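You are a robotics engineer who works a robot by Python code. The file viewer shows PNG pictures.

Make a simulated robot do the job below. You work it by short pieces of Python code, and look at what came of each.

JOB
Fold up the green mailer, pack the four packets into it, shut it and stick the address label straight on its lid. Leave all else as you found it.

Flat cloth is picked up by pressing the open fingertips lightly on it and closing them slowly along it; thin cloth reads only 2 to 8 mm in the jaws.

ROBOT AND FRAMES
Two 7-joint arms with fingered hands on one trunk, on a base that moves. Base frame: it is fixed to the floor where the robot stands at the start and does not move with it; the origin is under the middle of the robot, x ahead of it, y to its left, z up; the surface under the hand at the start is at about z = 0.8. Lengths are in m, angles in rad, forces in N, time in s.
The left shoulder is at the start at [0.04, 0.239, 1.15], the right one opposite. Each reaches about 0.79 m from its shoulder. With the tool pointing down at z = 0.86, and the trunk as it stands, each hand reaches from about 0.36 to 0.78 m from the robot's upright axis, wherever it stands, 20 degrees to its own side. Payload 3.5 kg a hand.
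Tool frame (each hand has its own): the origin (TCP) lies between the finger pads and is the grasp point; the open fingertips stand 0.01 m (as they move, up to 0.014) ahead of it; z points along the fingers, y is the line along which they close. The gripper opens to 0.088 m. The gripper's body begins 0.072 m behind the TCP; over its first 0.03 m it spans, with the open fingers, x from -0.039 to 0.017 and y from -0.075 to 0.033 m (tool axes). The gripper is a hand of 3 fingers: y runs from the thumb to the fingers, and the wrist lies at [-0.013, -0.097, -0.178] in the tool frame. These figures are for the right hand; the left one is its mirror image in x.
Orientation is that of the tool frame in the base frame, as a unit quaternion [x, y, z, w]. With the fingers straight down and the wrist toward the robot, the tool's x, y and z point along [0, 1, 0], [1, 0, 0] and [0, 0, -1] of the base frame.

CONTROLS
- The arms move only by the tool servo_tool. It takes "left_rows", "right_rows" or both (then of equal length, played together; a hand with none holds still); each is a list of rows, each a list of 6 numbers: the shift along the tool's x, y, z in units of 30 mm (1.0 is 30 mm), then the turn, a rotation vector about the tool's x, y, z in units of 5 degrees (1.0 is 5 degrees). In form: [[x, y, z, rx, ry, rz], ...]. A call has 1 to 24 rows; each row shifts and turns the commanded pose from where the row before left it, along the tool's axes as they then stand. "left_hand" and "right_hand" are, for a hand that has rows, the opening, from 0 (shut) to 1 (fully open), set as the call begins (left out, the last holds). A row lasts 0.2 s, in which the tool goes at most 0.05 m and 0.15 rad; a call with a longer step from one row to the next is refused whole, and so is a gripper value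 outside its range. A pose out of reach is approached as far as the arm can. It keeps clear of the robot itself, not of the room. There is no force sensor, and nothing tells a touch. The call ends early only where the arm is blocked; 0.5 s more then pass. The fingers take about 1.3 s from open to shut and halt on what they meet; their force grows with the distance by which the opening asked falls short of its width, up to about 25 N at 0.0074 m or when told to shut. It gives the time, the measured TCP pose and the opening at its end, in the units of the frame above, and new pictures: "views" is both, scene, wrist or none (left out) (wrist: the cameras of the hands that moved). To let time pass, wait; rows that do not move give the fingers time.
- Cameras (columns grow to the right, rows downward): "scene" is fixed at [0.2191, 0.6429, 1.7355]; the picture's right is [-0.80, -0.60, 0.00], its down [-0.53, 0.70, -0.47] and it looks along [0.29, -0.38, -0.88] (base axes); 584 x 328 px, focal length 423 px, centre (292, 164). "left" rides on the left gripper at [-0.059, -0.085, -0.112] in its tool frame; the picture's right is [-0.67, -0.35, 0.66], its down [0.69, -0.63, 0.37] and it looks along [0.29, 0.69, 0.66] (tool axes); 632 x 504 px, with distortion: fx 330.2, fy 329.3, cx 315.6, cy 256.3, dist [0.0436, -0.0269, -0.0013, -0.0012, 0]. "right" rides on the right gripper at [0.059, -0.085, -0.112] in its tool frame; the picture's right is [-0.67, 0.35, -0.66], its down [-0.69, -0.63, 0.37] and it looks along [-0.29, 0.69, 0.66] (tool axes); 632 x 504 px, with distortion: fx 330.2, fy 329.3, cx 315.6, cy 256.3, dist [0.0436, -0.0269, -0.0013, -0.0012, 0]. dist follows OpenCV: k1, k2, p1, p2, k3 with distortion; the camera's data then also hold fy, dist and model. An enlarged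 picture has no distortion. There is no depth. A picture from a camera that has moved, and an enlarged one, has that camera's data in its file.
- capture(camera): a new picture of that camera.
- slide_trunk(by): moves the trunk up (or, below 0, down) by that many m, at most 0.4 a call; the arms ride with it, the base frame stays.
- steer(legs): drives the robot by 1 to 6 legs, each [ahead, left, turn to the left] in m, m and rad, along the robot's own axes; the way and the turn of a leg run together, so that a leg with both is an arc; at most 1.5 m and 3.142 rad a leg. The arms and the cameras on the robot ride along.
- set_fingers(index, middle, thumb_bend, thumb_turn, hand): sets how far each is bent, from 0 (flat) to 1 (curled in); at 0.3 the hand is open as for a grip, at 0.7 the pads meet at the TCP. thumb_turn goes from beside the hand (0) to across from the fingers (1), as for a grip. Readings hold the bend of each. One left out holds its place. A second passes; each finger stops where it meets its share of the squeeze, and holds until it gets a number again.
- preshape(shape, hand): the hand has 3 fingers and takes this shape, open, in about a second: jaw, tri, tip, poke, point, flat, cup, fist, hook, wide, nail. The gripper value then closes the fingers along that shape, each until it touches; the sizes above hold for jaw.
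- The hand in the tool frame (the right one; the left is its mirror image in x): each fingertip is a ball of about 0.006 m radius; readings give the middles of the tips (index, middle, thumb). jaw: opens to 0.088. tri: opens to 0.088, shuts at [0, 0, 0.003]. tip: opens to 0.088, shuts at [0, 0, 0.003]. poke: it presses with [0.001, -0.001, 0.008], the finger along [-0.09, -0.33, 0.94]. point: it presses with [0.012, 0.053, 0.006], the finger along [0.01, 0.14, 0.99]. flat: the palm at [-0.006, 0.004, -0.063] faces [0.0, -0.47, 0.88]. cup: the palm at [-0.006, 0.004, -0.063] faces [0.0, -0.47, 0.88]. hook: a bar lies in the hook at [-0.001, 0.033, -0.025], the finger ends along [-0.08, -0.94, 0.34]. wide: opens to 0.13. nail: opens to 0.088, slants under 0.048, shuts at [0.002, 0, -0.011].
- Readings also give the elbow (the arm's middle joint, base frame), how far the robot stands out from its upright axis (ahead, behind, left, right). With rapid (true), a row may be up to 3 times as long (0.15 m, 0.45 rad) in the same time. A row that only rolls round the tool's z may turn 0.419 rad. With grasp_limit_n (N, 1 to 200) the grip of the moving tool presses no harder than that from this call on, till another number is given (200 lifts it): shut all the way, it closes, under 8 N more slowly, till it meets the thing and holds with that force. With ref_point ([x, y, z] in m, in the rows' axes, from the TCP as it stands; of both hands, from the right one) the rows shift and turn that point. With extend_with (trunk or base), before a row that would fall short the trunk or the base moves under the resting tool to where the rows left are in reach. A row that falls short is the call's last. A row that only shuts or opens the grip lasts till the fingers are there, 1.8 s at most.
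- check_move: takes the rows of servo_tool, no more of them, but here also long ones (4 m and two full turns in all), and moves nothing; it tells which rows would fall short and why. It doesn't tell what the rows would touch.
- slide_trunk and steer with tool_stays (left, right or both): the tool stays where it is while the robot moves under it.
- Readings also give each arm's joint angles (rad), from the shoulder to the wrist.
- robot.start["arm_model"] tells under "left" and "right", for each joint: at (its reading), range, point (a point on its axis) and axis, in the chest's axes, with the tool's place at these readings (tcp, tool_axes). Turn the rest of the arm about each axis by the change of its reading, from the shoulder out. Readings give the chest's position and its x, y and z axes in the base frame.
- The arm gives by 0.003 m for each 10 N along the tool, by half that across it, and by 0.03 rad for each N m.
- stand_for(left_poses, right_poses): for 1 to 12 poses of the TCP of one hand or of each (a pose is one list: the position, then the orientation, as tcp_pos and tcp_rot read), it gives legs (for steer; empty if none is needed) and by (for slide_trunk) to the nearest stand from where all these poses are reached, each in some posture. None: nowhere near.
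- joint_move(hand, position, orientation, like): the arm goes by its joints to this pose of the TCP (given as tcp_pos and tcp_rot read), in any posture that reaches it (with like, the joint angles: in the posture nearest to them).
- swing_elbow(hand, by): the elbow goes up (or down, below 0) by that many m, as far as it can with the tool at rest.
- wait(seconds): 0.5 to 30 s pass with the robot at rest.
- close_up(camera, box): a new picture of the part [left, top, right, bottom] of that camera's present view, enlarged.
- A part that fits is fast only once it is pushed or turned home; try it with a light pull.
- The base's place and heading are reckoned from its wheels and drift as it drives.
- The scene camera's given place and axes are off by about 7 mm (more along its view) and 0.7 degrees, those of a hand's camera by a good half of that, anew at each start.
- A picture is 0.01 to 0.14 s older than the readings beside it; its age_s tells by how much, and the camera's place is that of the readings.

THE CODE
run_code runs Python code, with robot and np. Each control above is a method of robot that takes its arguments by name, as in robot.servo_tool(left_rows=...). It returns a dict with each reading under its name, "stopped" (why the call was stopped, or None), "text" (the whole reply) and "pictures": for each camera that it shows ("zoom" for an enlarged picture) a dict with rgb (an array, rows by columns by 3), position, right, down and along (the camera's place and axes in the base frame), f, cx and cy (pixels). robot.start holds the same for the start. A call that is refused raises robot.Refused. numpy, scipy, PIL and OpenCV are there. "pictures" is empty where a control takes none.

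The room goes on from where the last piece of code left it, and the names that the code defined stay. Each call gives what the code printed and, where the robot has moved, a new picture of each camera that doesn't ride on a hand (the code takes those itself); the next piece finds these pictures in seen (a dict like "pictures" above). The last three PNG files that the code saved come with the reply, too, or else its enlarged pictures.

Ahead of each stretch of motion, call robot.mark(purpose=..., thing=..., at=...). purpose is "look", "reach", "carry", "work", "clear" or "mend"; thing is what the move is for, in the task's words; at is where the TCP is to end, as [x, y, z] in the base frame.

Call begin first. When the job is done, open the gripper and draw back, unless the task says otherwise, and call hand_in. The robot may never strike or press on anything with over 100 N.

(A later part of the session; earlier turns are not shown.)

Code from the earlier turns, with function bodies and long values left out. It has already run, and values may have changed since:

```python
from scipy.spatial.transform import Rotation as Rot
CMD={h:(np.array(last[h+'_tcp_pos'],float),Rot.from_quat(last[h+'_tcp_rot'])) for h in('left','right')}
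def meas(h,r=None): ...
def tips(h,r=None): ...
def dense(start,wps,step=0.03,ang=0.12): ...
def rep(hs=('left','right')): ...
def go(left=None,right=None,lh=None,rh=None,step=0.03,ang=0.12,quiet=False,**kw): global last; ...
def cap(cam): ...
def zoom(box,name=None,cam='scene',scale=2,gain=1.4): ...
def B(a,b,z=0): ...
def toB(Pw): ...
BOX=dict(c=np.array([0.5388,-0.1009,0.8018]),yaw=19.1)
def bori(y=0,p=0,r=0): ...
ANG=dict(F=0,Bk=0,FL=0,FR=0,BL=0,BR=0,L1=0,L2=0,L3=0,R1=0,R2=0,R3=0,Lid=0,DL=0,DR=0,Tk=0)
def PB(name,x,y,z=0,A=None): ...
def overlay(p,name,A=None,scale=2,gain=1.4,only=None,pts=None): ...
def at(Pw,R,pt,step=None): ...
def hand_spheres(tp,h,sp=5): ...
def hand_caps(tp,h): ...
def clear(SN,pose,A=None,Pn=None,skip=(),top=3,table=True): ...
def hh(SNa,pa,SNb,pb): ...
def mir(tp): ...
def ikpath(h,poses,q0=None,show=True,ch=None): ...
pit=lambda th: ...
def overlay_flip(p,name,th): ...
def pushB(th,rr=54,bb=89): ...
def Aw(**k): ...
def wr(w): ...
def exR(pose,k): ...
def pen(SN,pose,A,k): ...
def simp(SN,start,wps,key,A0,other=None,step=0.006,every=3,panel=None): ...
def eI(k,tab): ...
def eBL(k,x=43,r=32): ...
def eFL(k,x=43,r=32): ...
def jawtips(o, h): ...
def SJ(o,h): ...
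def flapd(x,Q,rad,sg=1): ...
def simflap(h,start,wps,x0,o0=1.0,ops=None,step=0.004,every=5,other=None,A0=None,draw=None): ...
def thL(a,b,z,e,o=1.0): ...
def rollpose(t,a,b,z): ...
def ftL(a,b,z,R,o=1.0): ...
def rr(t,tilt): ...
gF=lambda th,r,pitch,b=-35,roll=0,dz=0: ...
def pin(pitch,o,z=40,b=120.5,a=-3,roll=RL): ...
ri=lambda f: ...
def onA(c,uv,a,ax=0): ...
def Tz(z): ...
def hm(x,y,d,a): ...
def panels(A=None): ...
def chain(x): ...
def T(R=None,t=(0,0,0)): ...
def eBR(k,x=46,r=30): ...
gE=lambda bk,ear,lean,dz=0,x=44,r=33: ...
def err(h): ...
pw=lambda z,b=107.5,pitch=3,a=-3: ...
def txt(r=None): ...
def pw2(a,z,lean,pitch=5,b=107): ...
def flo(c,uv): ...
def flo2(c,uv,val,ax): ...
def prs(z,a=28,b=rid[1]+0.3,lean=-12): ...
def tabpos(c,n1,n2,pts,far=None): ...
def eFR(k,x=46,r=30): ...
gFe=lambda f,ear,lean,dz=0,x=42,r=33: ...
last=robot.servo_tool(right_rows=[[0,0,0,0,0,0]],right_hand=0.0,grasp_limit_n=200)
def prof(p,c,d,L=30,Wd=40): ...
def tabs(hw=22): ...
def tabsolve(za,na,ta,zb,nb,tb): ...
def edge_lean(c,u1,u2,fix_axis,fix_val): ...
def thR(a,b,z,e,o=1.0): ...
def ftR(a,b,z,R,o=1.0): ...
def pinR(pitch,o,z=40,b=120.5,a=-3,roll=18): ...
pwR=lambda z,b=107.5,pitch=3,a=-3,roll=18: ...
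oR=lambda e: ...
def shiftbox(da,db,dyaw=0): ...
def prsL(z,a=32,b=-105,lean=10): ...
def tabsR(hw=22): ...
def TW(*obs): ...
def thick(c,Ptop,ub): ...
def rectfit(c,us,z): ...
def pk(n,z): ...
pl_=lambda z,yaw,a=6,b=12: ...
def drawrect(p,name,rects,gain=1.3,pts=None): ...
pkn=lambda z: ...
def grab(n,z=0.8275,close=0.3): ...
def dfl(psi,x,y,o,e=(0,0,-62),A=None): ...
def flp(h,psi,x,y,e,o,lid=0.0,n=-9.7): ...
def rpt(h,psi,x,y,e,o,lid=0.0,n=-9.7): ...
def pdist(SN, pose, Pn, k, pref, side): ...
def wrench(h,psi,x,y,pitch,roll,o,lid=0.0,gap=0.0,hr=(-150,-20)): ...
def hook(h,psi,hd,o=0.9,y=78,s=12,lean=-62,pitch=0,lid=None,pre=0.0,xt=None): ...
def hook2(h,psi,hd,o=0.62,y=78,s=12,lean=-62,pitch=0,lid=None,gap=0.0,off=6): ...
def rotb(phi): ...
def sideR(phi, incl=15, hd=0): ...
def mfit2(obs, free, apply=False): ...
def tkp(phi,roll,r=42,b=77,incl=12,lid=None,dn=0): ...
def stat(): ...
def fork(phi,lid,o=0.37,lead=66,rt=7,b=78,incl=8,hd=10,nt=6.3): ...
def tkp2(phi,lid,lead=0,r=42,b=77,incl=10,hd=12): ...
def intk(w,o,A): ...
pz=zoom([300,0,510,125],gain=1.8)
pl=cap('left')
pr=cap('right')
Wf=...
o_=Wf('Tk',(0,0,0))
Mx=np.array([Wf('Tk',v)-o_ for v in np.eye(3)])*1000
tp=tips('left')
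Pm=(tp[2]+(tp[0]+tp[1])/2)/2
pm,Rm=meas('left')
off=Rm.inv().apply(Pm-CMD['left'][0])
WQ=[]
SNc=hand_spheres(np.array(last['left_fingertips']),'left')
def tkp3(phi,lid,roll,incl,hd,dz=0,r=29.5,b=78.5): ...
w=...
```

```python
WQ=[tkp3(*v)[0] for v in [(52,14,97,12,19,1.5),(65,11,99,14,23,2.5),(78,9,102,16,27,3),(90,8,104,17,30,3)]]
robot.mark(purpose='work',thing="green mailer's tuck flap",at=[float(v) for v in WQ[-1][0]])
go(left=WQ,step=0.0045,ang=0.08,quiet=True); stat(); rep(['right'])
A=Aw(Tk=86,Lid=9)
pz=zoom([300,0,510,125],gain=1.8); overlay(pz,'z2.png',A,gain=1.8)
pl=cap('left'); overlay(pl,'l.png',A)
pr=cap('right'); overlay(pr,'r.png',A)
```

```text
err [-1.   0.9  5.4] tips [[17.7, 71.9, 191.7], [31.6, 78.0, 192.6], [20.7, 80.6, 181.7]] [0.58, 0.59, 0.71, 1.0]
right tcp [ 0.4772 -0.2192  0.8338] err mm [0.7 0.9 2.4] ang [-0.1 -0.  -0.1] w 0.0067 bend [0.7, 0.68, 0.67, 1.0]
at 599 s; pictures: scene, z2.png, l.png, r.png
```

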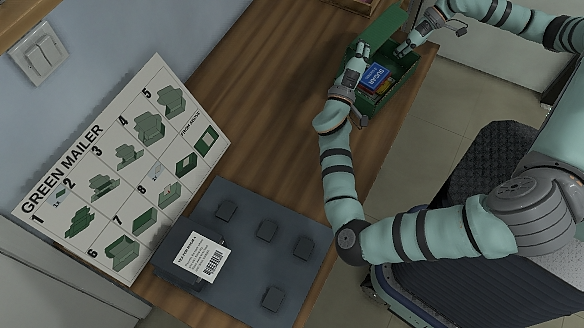

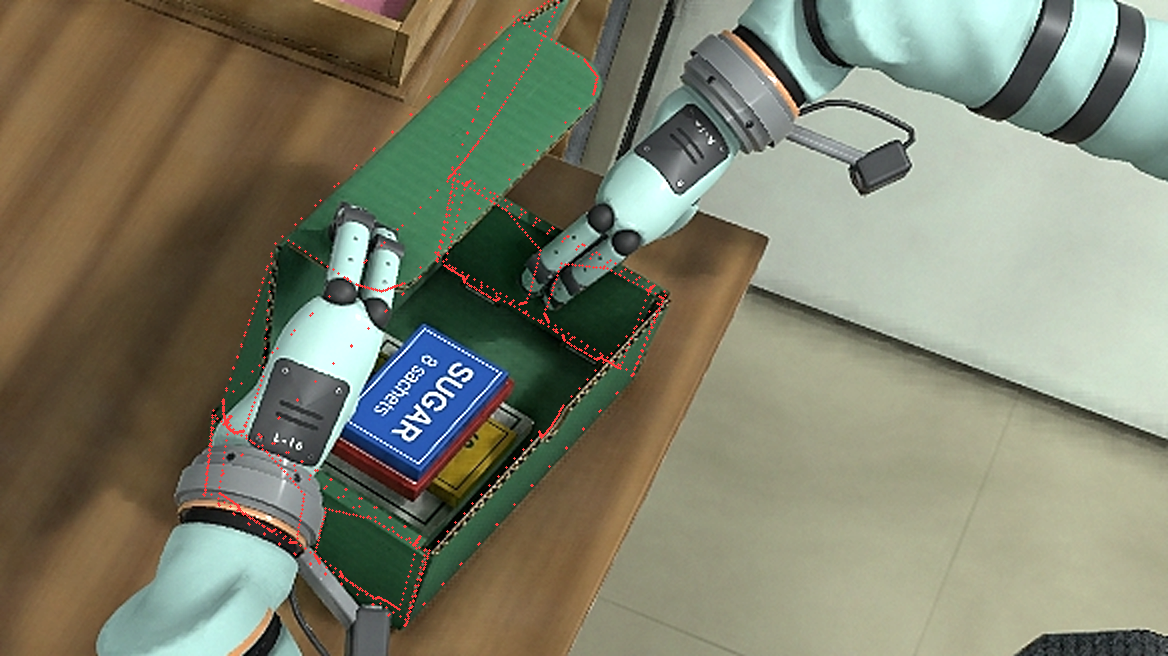

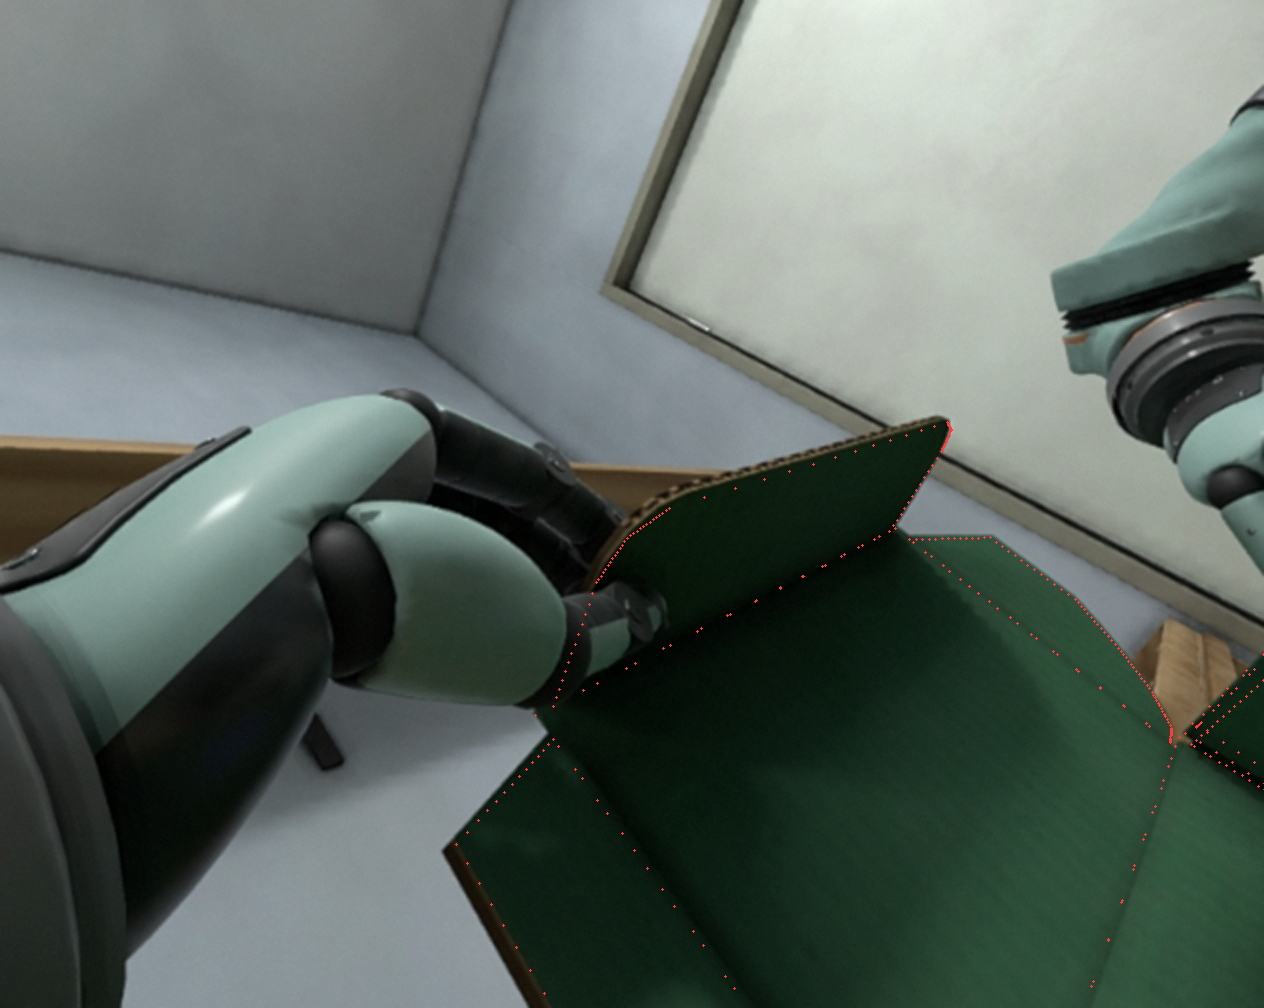

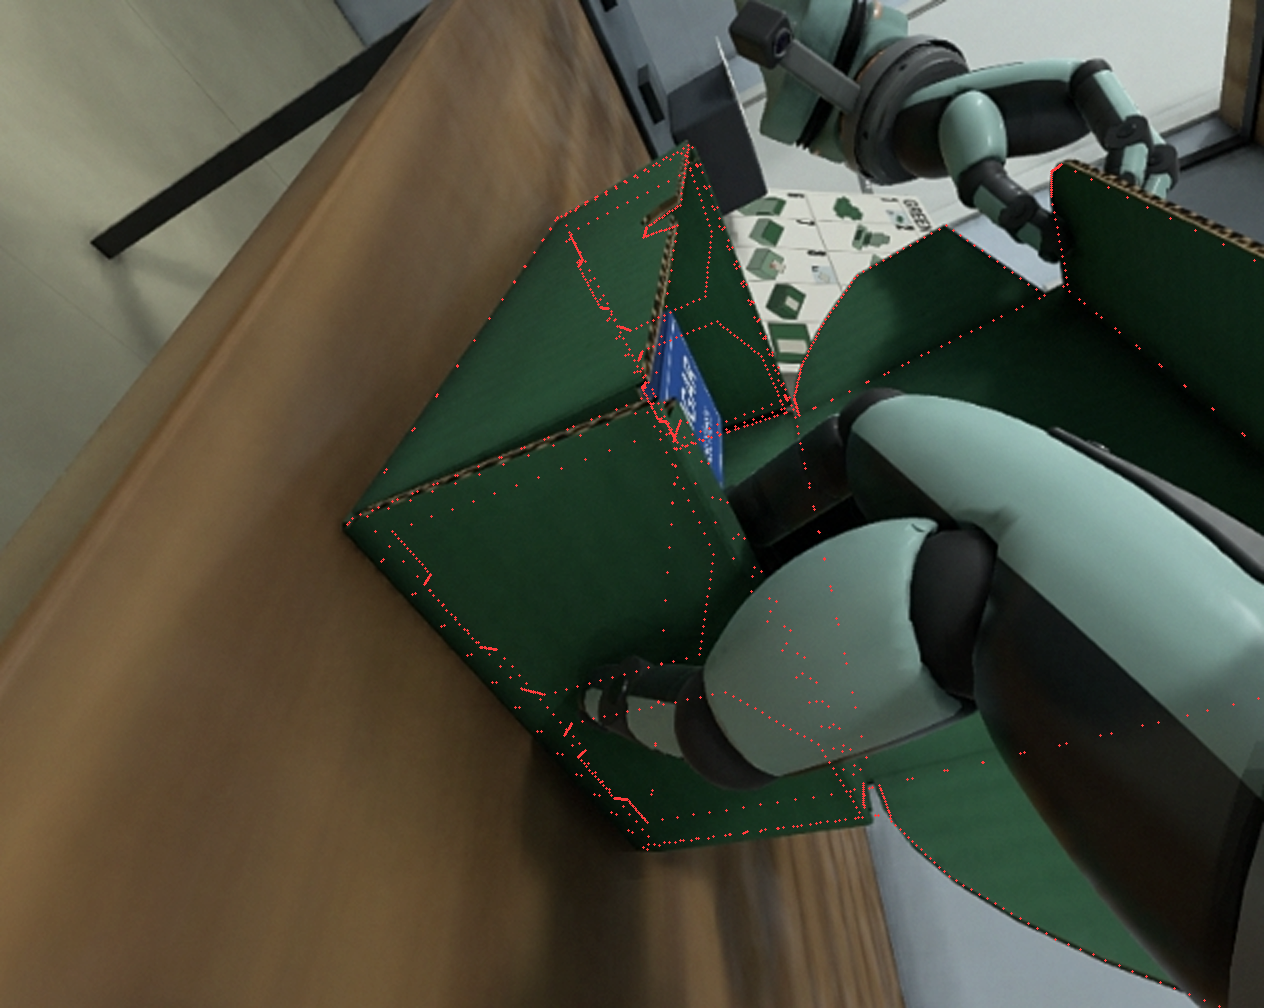

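```python
ANG['Tk']=86; ANG['Lid']=9; ANG['DL']=40
def hookR(psi,P,L,o=1.0,y=75,s=13,H=90,lid=None,gap=0.0):
    lid=ANG['Lid'] if lid is None else lid; A=Aw(Lid=lid,DR=psi); Pn=panels(A); R=bori(H,P,L)
    zt=Rot.from_euler('z',-BOX['yaw'],degrees=True).apply(R.apply([0,0,1])); hz=np.degrees(np.arctan2(zt[1],zt[0]))
    ga=90-hz-psi; g=np.radians(max(0,ga)); x=55-s*np.cos(g)+6.5*np.sin(g); n=-(2.7+s*np.sin(g)+6.5*np.cos(g))
    q=PB('DR',x,y,n,A); w=at(B(*q),R,jawtips(o,'right')[1])[:2]
    na=np.radians(max(psi,90-hz)); u=B(-np.cos(na),np.sin(na),0)-B(0,0,0); p=w[0]
    for _ in range(3):
        d=pdist(SJ(o,'right'),(p,w[1]),Pn,'DR',['idx','mid'],-1)[0]; p=p+u*(d-gap)
    return (p,w[1]),A,hz
SNr=SJ(1.0,'right'); SNc=hand_spheres(np.array(last['left_fingertips']),'left')
print(hand_caps(jawtips(1.0,'right'),'right')[:6])
schR=[(0,14,-48),(12,14,-48),(25,15,-48),(40,17,-47),(55,21,-45),(70,27,-42),(82,32,-40),(92,36,-38)]
for psi,P,L in schR:
    w,A,hz=hookR(psi,P,L); Pn=panels(A); M=Pn['DR'][0]; a=pdist(SNr,w,Pn,'DR',['idx','mid'],-1)
    print(psi,'hz %.0f'%hz,toB(w[0]).round(),((toB(w[0]+w[1].apply(jawtips(1,'right')[:2]))-M[:3,3])@M[:3,:3]).round().tolist(),a[2],a[1].round(),clear(SNr,w,A,skip=[('idx','DR'),('mid','DR')],top=2),hh(SNr,w,SNc,meas('left')))
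ikpath('right',[hookR(*v)[0] for v in schR[::2]+schR[-1:]]); print(np.round(last['right_joint angles'],2))
```

```text
[('idx1', array([  3. ,  22. , -60.5]), array([  4.3   ,  45.691 , -34.7369]), 8), ('idx2', array([  4.3   ,  45.691 , -34.7369]), array([  5.028 ,  51.0993, -14.4453]), 7), ('idx3', array([  5.028 ,  51.0993, -14.4453]), array([ 5.6, 49.9,  1.6]), 6), ('mid1', array([-14.,  23., -62.]), array([-11.7   ,  41.8324, -32.4984]), 8), ('mid2', array([-11.7   ,  41.8324, -32.4984]), array([-10.412 ,  48.2489, -12.5027]), 7), ('mid3', array([-10.412 ,  48.2489, -12.5027]), array([-9.4, 50.3,  3.3]), 6)]
0 hz 12 [  66. -211.  125.] [[61.0, 67.0, -5.0], [63.0, 75.0, -18.0]] idx3 [61. 70. -3.] [(54.6, 'palm', 'DR'), (54.7, 'idx3', 'Lid')] (228.9, 'idx2', 'idx3')
12 hz 12 [  55. -210.  124.] [[60.0, 67.0, -6.0], [59.0, 75.0, -19.0]] idx3 [61. 70. -4.] [(54.3, 'idx3', 'Lid'), (55.1, 'palm', 'DR')] (227.2, 'idx2', 'idx3')
25 hz 13 [  43. -207.  121.] [[59.0, 67.0, -7.0], [56.0, 75.0, -20.0]] idx3 [60. 70. -5.] [(53.0, 'mid3', 'Lid'), (56.0, 'palm', 'DR')] (223.6, 'idx2', 'idx3')
40 hz 15 [  31. -199.  118.] [[57.0, 67.0, -8.0], [51.0, 75.0, -20.0]] idx3 [59. 70. -7.] [(48.7, 'mid3', 'Lid'), (56.7, 'palm', 'DR')] (216.9, 'idx2', 'idx3')
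55 hz 20 [  22. -188.  114.] [[55.0, 67.0, -9.0], [46.0, 75.0, -19.0]] idx3 [57. 71. -8.] [(43.7, 'mid3', 'Lid'), (57.8, 'palm', 'DR')] (208.0, 'idx2', 'idx3')
70 hz 27 [  15. -174.  109.] [[53.0, 68.0, -9.0], [42.0, 75.0, -17.0]] idx3 [53. 68. -9.] [(39.2, 'mid3', 'Lid'), (51.9, 'mid2', 'Tk')] (197.1, 'idx3', 'idx3')
82 hz 32 [   9. -162.  105.] [[55.0, 69.0, -9.0], [42.0, 75.0, -15.0]] idx3 [55. 69. -9.] [(38.5, 'mid3', 'Lid'), (46.5, 'mid2', 'Tk')] (187.6, 'idx3', 'idx3')
92 hz 37 [   6. -150.  102.] [[56.0, 70.0, -9.0], [42.0, 75.0, -12.0]] idx3 [56. 70. -9.] [(37.8, 'mid3', 'Lid'), (42.1, 'mid2', 'Tk')] (178.8, 'idx3', 'idx3')
  q [ 0.34  0.79  0.14  1.71  1.93 -1.22 -1.35] e 0.000 m 0.80 elb [ 0.14 -0.45  0.94]
  q [ 0.26  0.77  0.17  1.8   1.92 -1.21 -1.33] e 0.000 m 0.72 elb [ 0.12 -0.45  0.93]
  q [ 0.2   0.73  0.18  1.84  1.98 -1.2  -1.3 ] e 0.000 m 0.67 elb [ 0.11 -0.44  0.92]
  q [ 0.19  0.65  0.18  1.8   2.11 -1.23 -1.29] e 0.000 m 0.71 elb [ 0.1  -0.42  0.91]
  q [ 0.2   0.6   0.18  1.78  2.15 -1.26 -1.28] e 0.000 m 0.71 elb [ 0.1  -0.41  0.9 ]
[ 0.35  0.79 -0.19  1.79  1.87 -1.29 -0.87]
at 599 s; pictures: none, as the robot has not moved
```

```python
def hookR(psi,H,P,L,o=1.0,y=75,s=12,lid=None,gap=0.0,xt=None):
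    lid=ANG['Lid'] if lid is None else lid; A=Aw(Lid=lid,DR=psi); Pn=panels(A); R=bori(H,P,L)
    zt=Rot.from_euler('z',-BOX['yaw'],degrees=True).apply(R.apply([0,0,1])); hz=np.degrees(np.arctan2(zt[1],zt[0]))
    ga=90-hz-psi; g=np.radians(max(0,ga)); x=55-s*np.cos(g)+6.5*np.sin(g) if xt is None else xt; n=-(2.7+s*np.sin(g)+6.5*np.cos(g))
    q=PB('DR',x,y,n,A); w=at(B(*q),R,jawtips(o,'right')[0])[:2]
    na=np.radians(max(psi,90-hz)); u=B(-np.cos(na),np.sin(na),0)-B(0,0,0); p=w[0]
    for _ in range(3):
        d=pdist(SJ(o,'right'),(p,w[1]),Pn,'DR',['idx','mid'],-1)[0]; p=p+u*(d-gap)
    return (p,w[1]),A,hz
schR=[(0,102,3,-48),(12,102,3,-48),(25,101,4,-48),(40,99,7,-47),(55,96,13,-45),(70,93,22,-42),(82,91,30,-40),(92,90,36,-38)]
for v in schR:
    w,A,hz=hookR(*v); Pn=panels(A); M=Pn['DR'][0]; a=pdist(SNr,w,Pn,'DR',['idx','mid'],-1)
    print(v[0],'hz %.0f'%hz,toB(w[0]).round(),((toB(w[0]+w[1].apply(jawtips(1,'right')[:2]))-M[:3,3])@M[:3,:3]).round().tolist(),a[2],a[1].round(),clear(SNr,w,A,skip=[('idx','DR'),('mid','DR')],top=2))
ikpath('right',[hookR(*v)[0] for v in schR[::2]+schR[-1:]])
c0=CMD['right']; print(toB(c0[0]).round(1),toB(tips('right')).round(1))
wpreR=hookR(*schR[0],gap=7)[0]; print(toB(wpreR[0]).round())
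EX=[(c0[0]+np.array([0,0,0.004]),c0[1],0.002),(B(-12,-114,62),bori(90,12,-22),0.015),(B(-14,-122,86),bori(92,10,-26),0.025)]
EX2=[(B(0,-185,118),bori(97,6,-38)),(B(40,-222,136),bori(101,4,-46)),wpreR]
print([clear(SJ(0.35,'right'),p,top=1)[0] for p in dense(c0[:2],[w[:2] for w in EX],0.008,0.08)])
print([clear(SJ(1.0,'right'),p,top=1)[0] for p in dense(EX[-1][:2],EX2,0.016,0.08)])
```

```text
0 hz 15 [  86. -208.  145.] [[59.0, 75.0, -16.0], [57.0, 83.0, -28.0]] idx2 [61. 88. -6.] [(51.2, 'palm', 'DR'), (54.1, 'idx2', 'Lid')]
12 hz 15 [  75. -208.  143.] [[56.0, 75.0, -17.0], [52.0, 83.0, -28.0]] idx2 [60. 88. -8.] [(51.6, 'palm', 'DR'), (52.1, 'mid3', 'Lid')]
25 hz 15 [  62. -204.  141.] [[53.0, 75.0, -17.0], [46.0, 83.0, -27.0]] idx2 [59. 88. -9.] [(47.4, 'mid3', 'Lid'), (52.0, 'palm', 'DR')]
40 hz 15 [  48. -197.  136.] [[49.0, 75.0, -16.0], [40.0, 83.0, -25.0]] idx2 [57. 88. -9.] [(41.2, 'mid3', 'Lid'), (52.1, 'palm', 'DR')]
55 hz 19 [  36. -186.  130.] [[45.0, 75.0, -13.0], [35.0, 83.0, -21.0]] idx2 [ 54.  88. -10.] [(34.7, 'mid3', 'Lid'), (50.0, 'mid2', 'Tk')]
70 hz 26 [  26. -171.  121.] [[43.0, 75.0, -9.0], [31.0, 82.0, -16.0]] idx2 [ 52.  88. -10.] [(28.8, 'mid3', 'Lid'), (42.6, 'mid2', 'Tk')]
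82 hz 32 [  20. -161.  114.] [[43.0, 75.0, -9.0], [30.0, 81.0, -14.0]] idx3 [43. 75. -9.] [(27.3, 'mid3', 'Lid'), (39.7, 'mid2', 'Tk')]
92 hz 37 [  18. -151.  109.] [[43.0, 75.0, -9.0], [29.0, 80.0, -13.0]] idx3 [43. 75. -9.] [(25.8, 'mid3', 'Lid'), (37.4, 'mid2', 'Tk')]
  q [ 0.53  0.87  0.05  1.57  2.05 -1.46 -1.43] e 0.000 m 0.81 elb [ 0.19 -0.46  0.98]
  q [ 0.43  0.87  0.09  1.68  2.03 -1.42 -1.39] e 0.000 m 0.83 elb [ 0.17 -0.46  0.97]
  q [ 0.32  0.81  0.13  1.79  2.01 -1.33 -1.28] e 0.000 m 0.72 elb [ 0.14 -0.46  0.94]
  q [ 0.25  0.67  0.17  1.78  2.09 -1.26 -1.25] e 0.000 m 0.73 elb [ 0.12 -0.43  0.91]
  q [ 0.24  0.6   0.19  1.75  2.14 -1.27 -1.26] e 0.000 m 0.72 elb [ 0.12 -0.41  0.9 ]
[ -11.8 -108.    29.6] [[ -10.7  -99.6   31. ]
 [   0.3  -99.6   35.3]
 [  -7.2 -115.    29.1]]
[  88. -215.  145.]
[(8.8, 'th2', 'R1'), (8.4, 'mid3', 'R3'), (7.1, 'mid3', 'R3'), (5.8, 'mid3', 'R3'), (4.5, 'mid3', 'R3'), (3.3, 'idx3', 'R3'), (3.0, 'idx3', 'R3'), (5.9, 'idx3', 'R2'), (10.2, 'idx3', 'R2')]
[(29.1, 'idx3', 'R2'), (29.3, 'idx3', 'R2'), (34.5, 'idx3', 'R2'), (42.2, 'idx3', 'R2'), (49.4, 'mid3', 'DR'), (39.9, 'mid3', 'DR'), (30.4, 'mid3', 'DR'), (21.8, 'mid3', 'DR'), (17.6, 'mid3', 'DR'), (9.2, 'mid3', 'DR'), (6.9, 'mid3', 'DR'), (7.2, 'idx3', 'DR'), (7.0, 'idx2', 'DR')]
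at 599 s; pictures: none, as the robot has not moved
```

```python
robot.mark(purpose='reach',thing="green mailer's right lid flap",at=[float(v) for v in wpreR[0]])
EX=[(c0[0]+np.array([0,0,0.004]),c0[1],0.002),(B(-13,-112,62),bori(89,13,-22),0.016),(B(-14,-120,86),bori(92,10,-26),0.025)]
go(right=EX,rh=0.35,quiet=True)
go(right=EX2,rh=1.0,step=0.025)
print(toB(tips('right')).round(1), toB(wpreR[0]+wpreR[1].apply(jawtips(1,'right'))).round(1)); stat()
pz=zoom([300,0,510,125],gain=1.8); overlay(pz,'z2.png',gain=1.8)
pl=cap('left'); overlay(pl,'l.png')
pr=cap('right'); overlay(pr,'r.png')
```

```text
right tcp [ 0.5713 -0.3339  0.9462] err mm [ 0.9 -1.4 -0.1] ang [0.  0.5 0.1] w 0.0827 bend [0.3, 0.3, 0.34, 0.97]
[[  77.6 -168.7  141.7]
 [  87.9 -164.9  151.9]
 [ 100.7 -264.7  140.7]] [[  75.3 -166.6  141.9]
 [  86.4 -164.4  151.9]
 [  99.9 -263.5  141.5]]
err [ 0.  -1.   4.1] tips [[19.4, 70.9, 191.2], [33.3, 77.0, 192.3], [21.9, 80.2, 181.0]] [0.58, 0.59, 0.72, 1.0]
at 603 s; pictures: scene, z2.png, l.png, r.png
```

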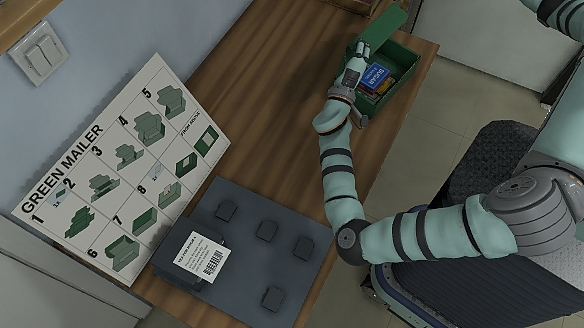

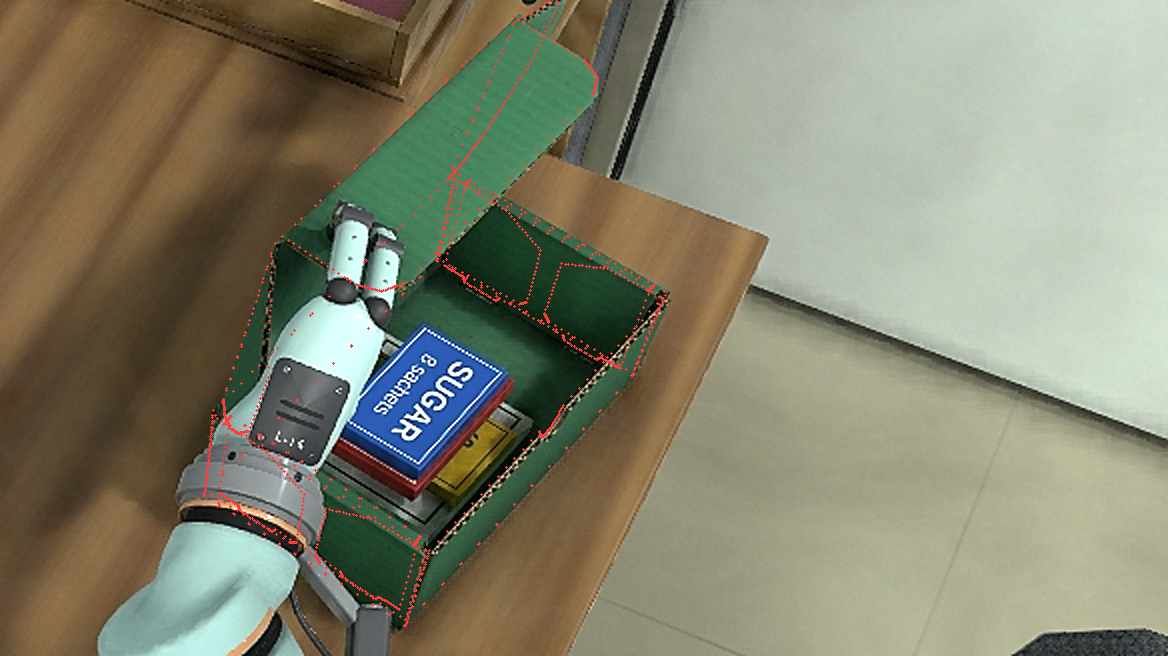

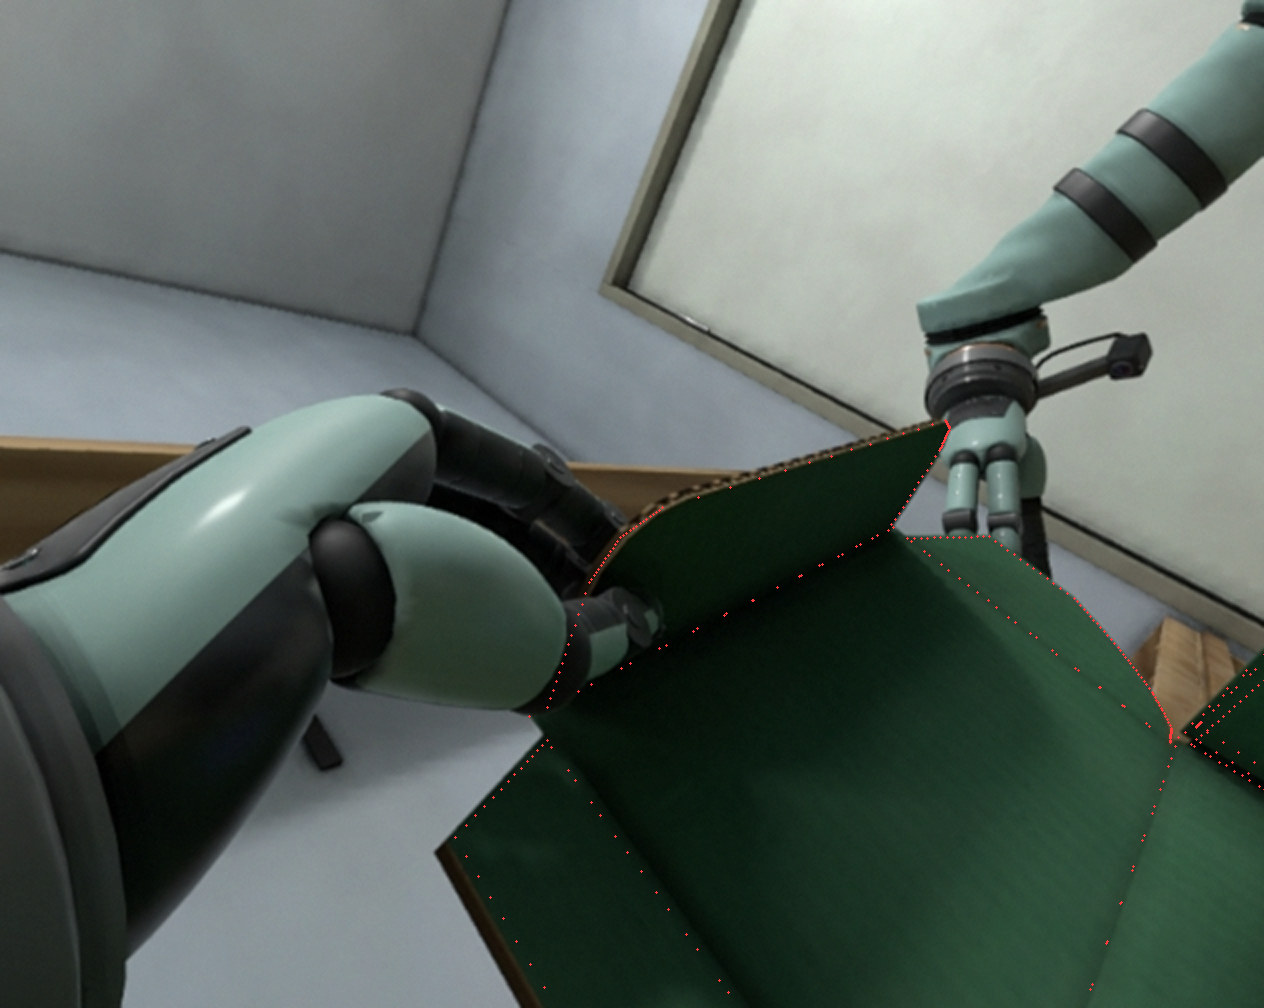

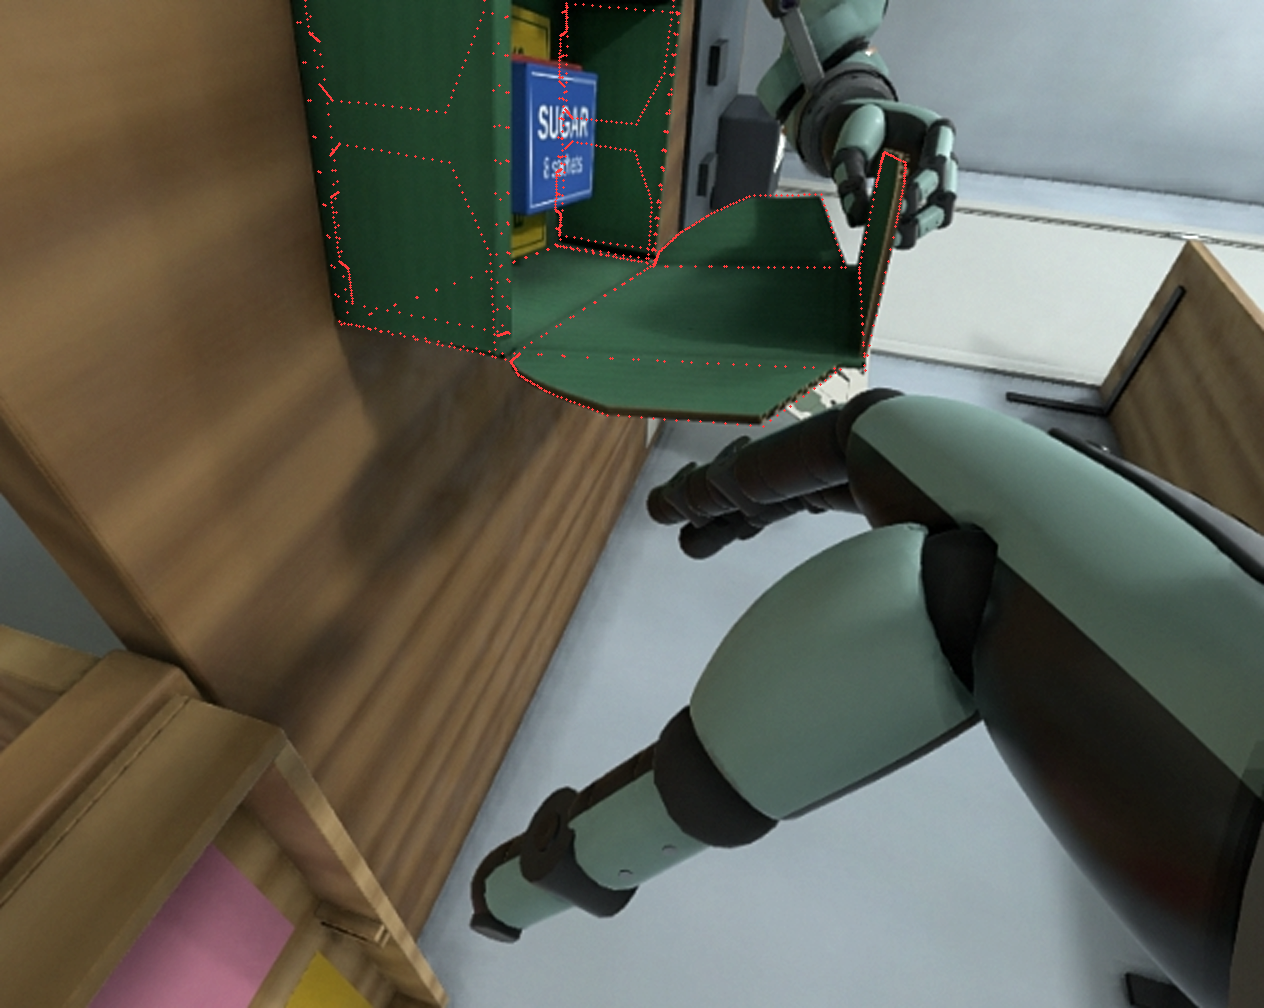

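```python
W4=[hookR(0,102,3,-48,gap=-1.0)[0]+(0.005,)]+[hookR(*v,gap=-2.0)[0] for v in schR[1:4]]
robot.mark(purpose='work',thing="green mailer's right lid flap",at=[float(v) for v in W4[-1][0]])
go(right=W4,step=0.006)
print(toB(tips('right')).round(1)); stat()
A=Aw(DR=42)
pz=zoom([300,0,510,125],gain=1.8); overlay(pz,'z2.png',A,gain=1.8)
pl=cap('left'); overlay(pl,'l.png',A)
pr=cap('right'); overlay(pr,'r.png',A)
```

```text
right tcp [ 0.5309 -0.3105  0.9376] err mm [-0.1 -0.  -0.5] ang [ 0.5 -0.1 -0.4] w 0.0819 bend [0.31, 0.3, 0.34, 0.97]
[[  38.7 -146.4  135.9]
 [  48.4 -145.4  146.4]
 [  56.1 -243.8  128.3]]
err [-1.7 -1.4  4.3] tips [[19.1, 69.5, 190.9], [33.5, 77.9, 192.4], [21.4, 81.2, 181.5]] [0.58, 0.6, 0.72, 1.0]
at 605 s; pictures: scene, z2.png, l.png, r.png
```

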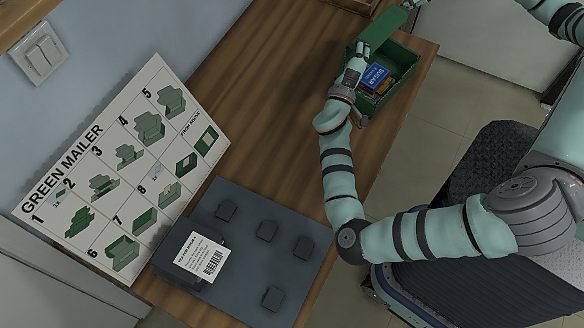

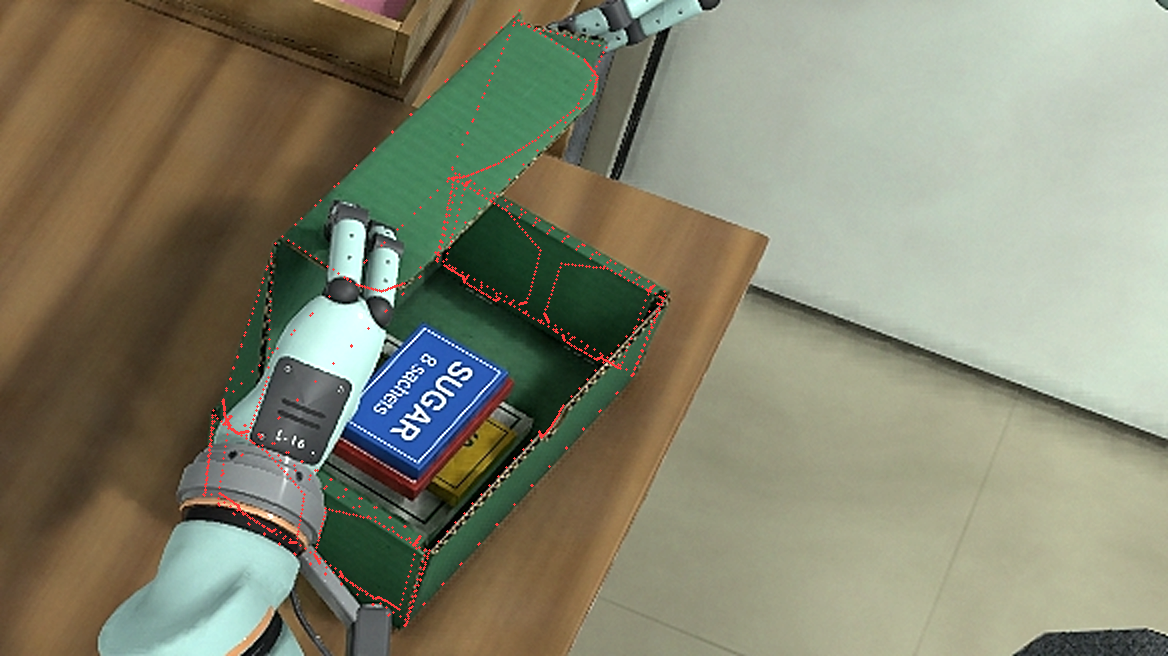

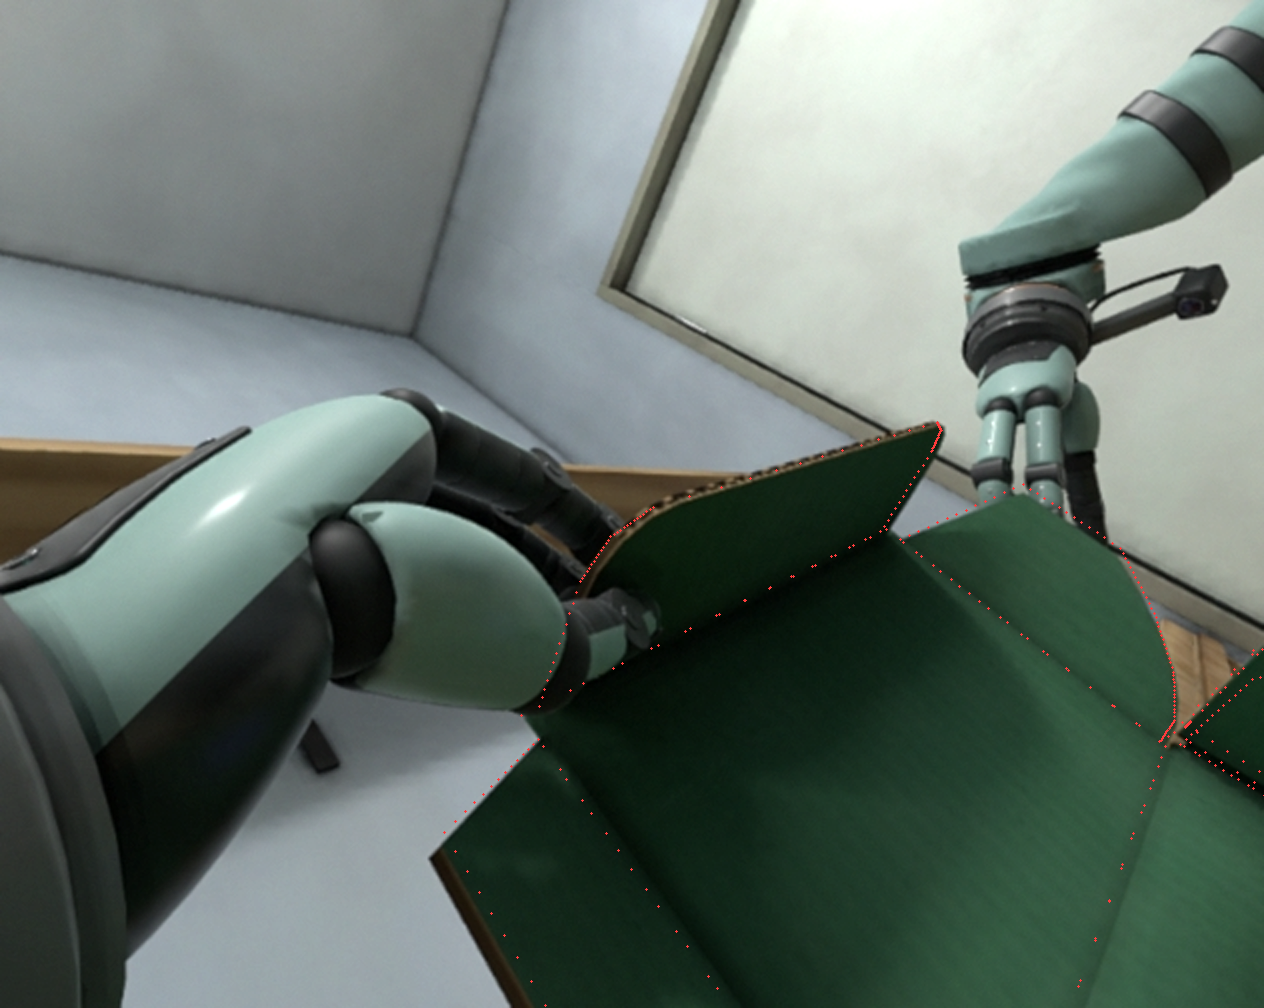

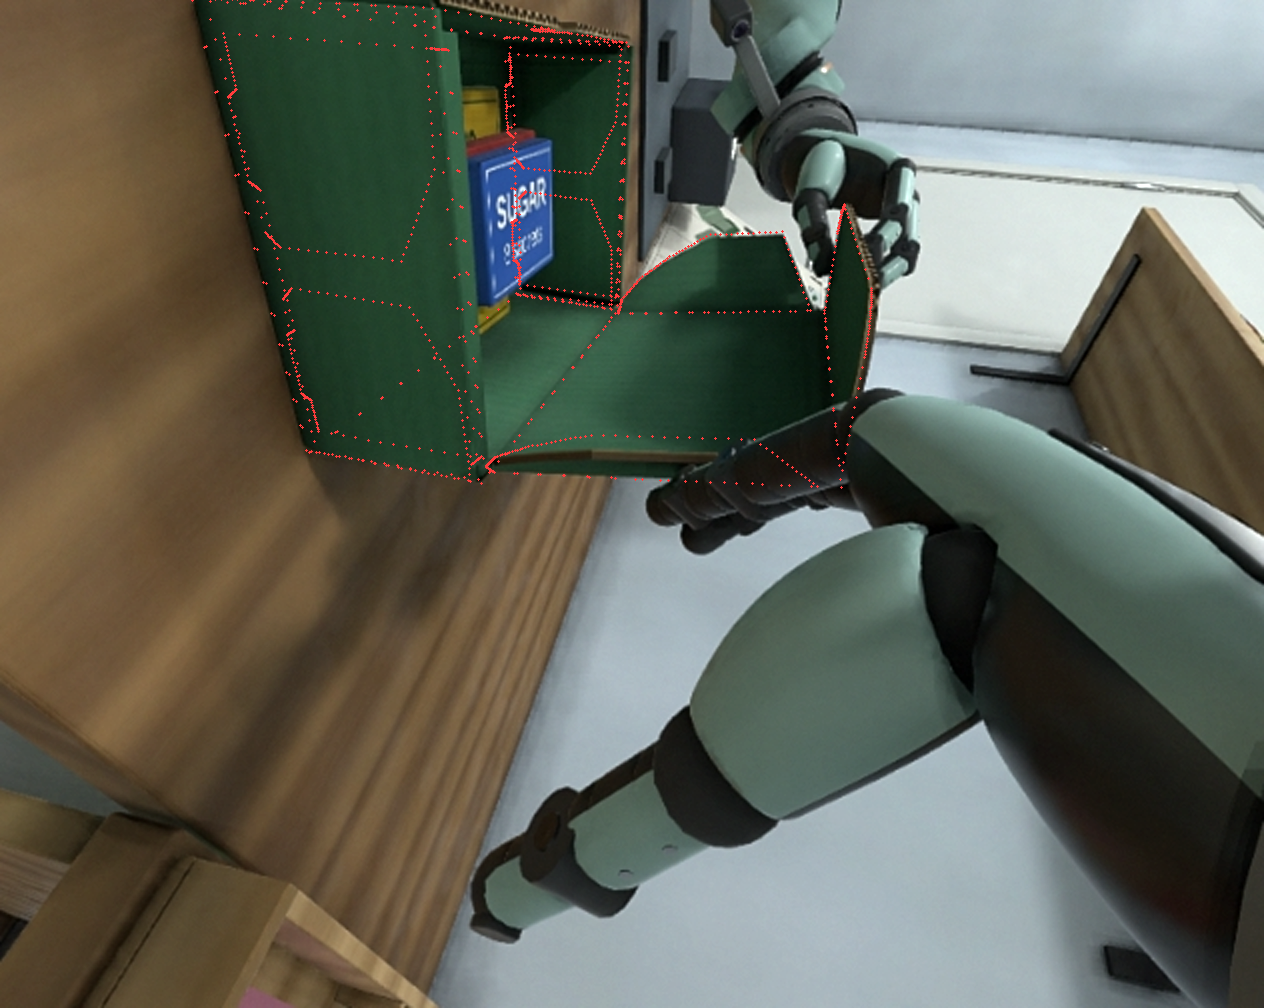

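```python
W5=[hookR(*v,gap=-2.5)[0] for v in schR[4:]]
robot.mark(purpose='work',thing="green mailer's right lid flap",at=[float(v) for v in W5[-1][0]])
go(right=W5,step=0.011)
print(toB(tips('right')).round(1)); stat()
A=Aw(DR=92)
pz=zoom([300,0,510,125],gain=1.8); overlay(pz,'z2.png',A,gain=1.8)
pl=cap('left'); overlay(pl,'l.png',A)
pr=cap('right'); overlay(pr,'r.png',A)
```

```text
right tcp [ 0.5056 -0.2619  0.9103] err mm [ 1.6  0.1 -0.2] ang [ 0.4 -0.  -0.2] w 0.0798 bend [0.32, 0.3, 0.34, 0.97]
[[  16.8 -105.1  134.9]
 [  29.1 -110.3  140.5]
 [  20.4 -187.5   78. ]]
err [-0.1 -0.2  5.6] tips [[20.7, 70.9, 192.3], [30.9, 77.2, 192.9], [21.6, 81.5, 182.1]] [0.58, 0.59, 0.72, 1.0]
at 610 s; pictures: scene, z2.png, l.png, r.png
```

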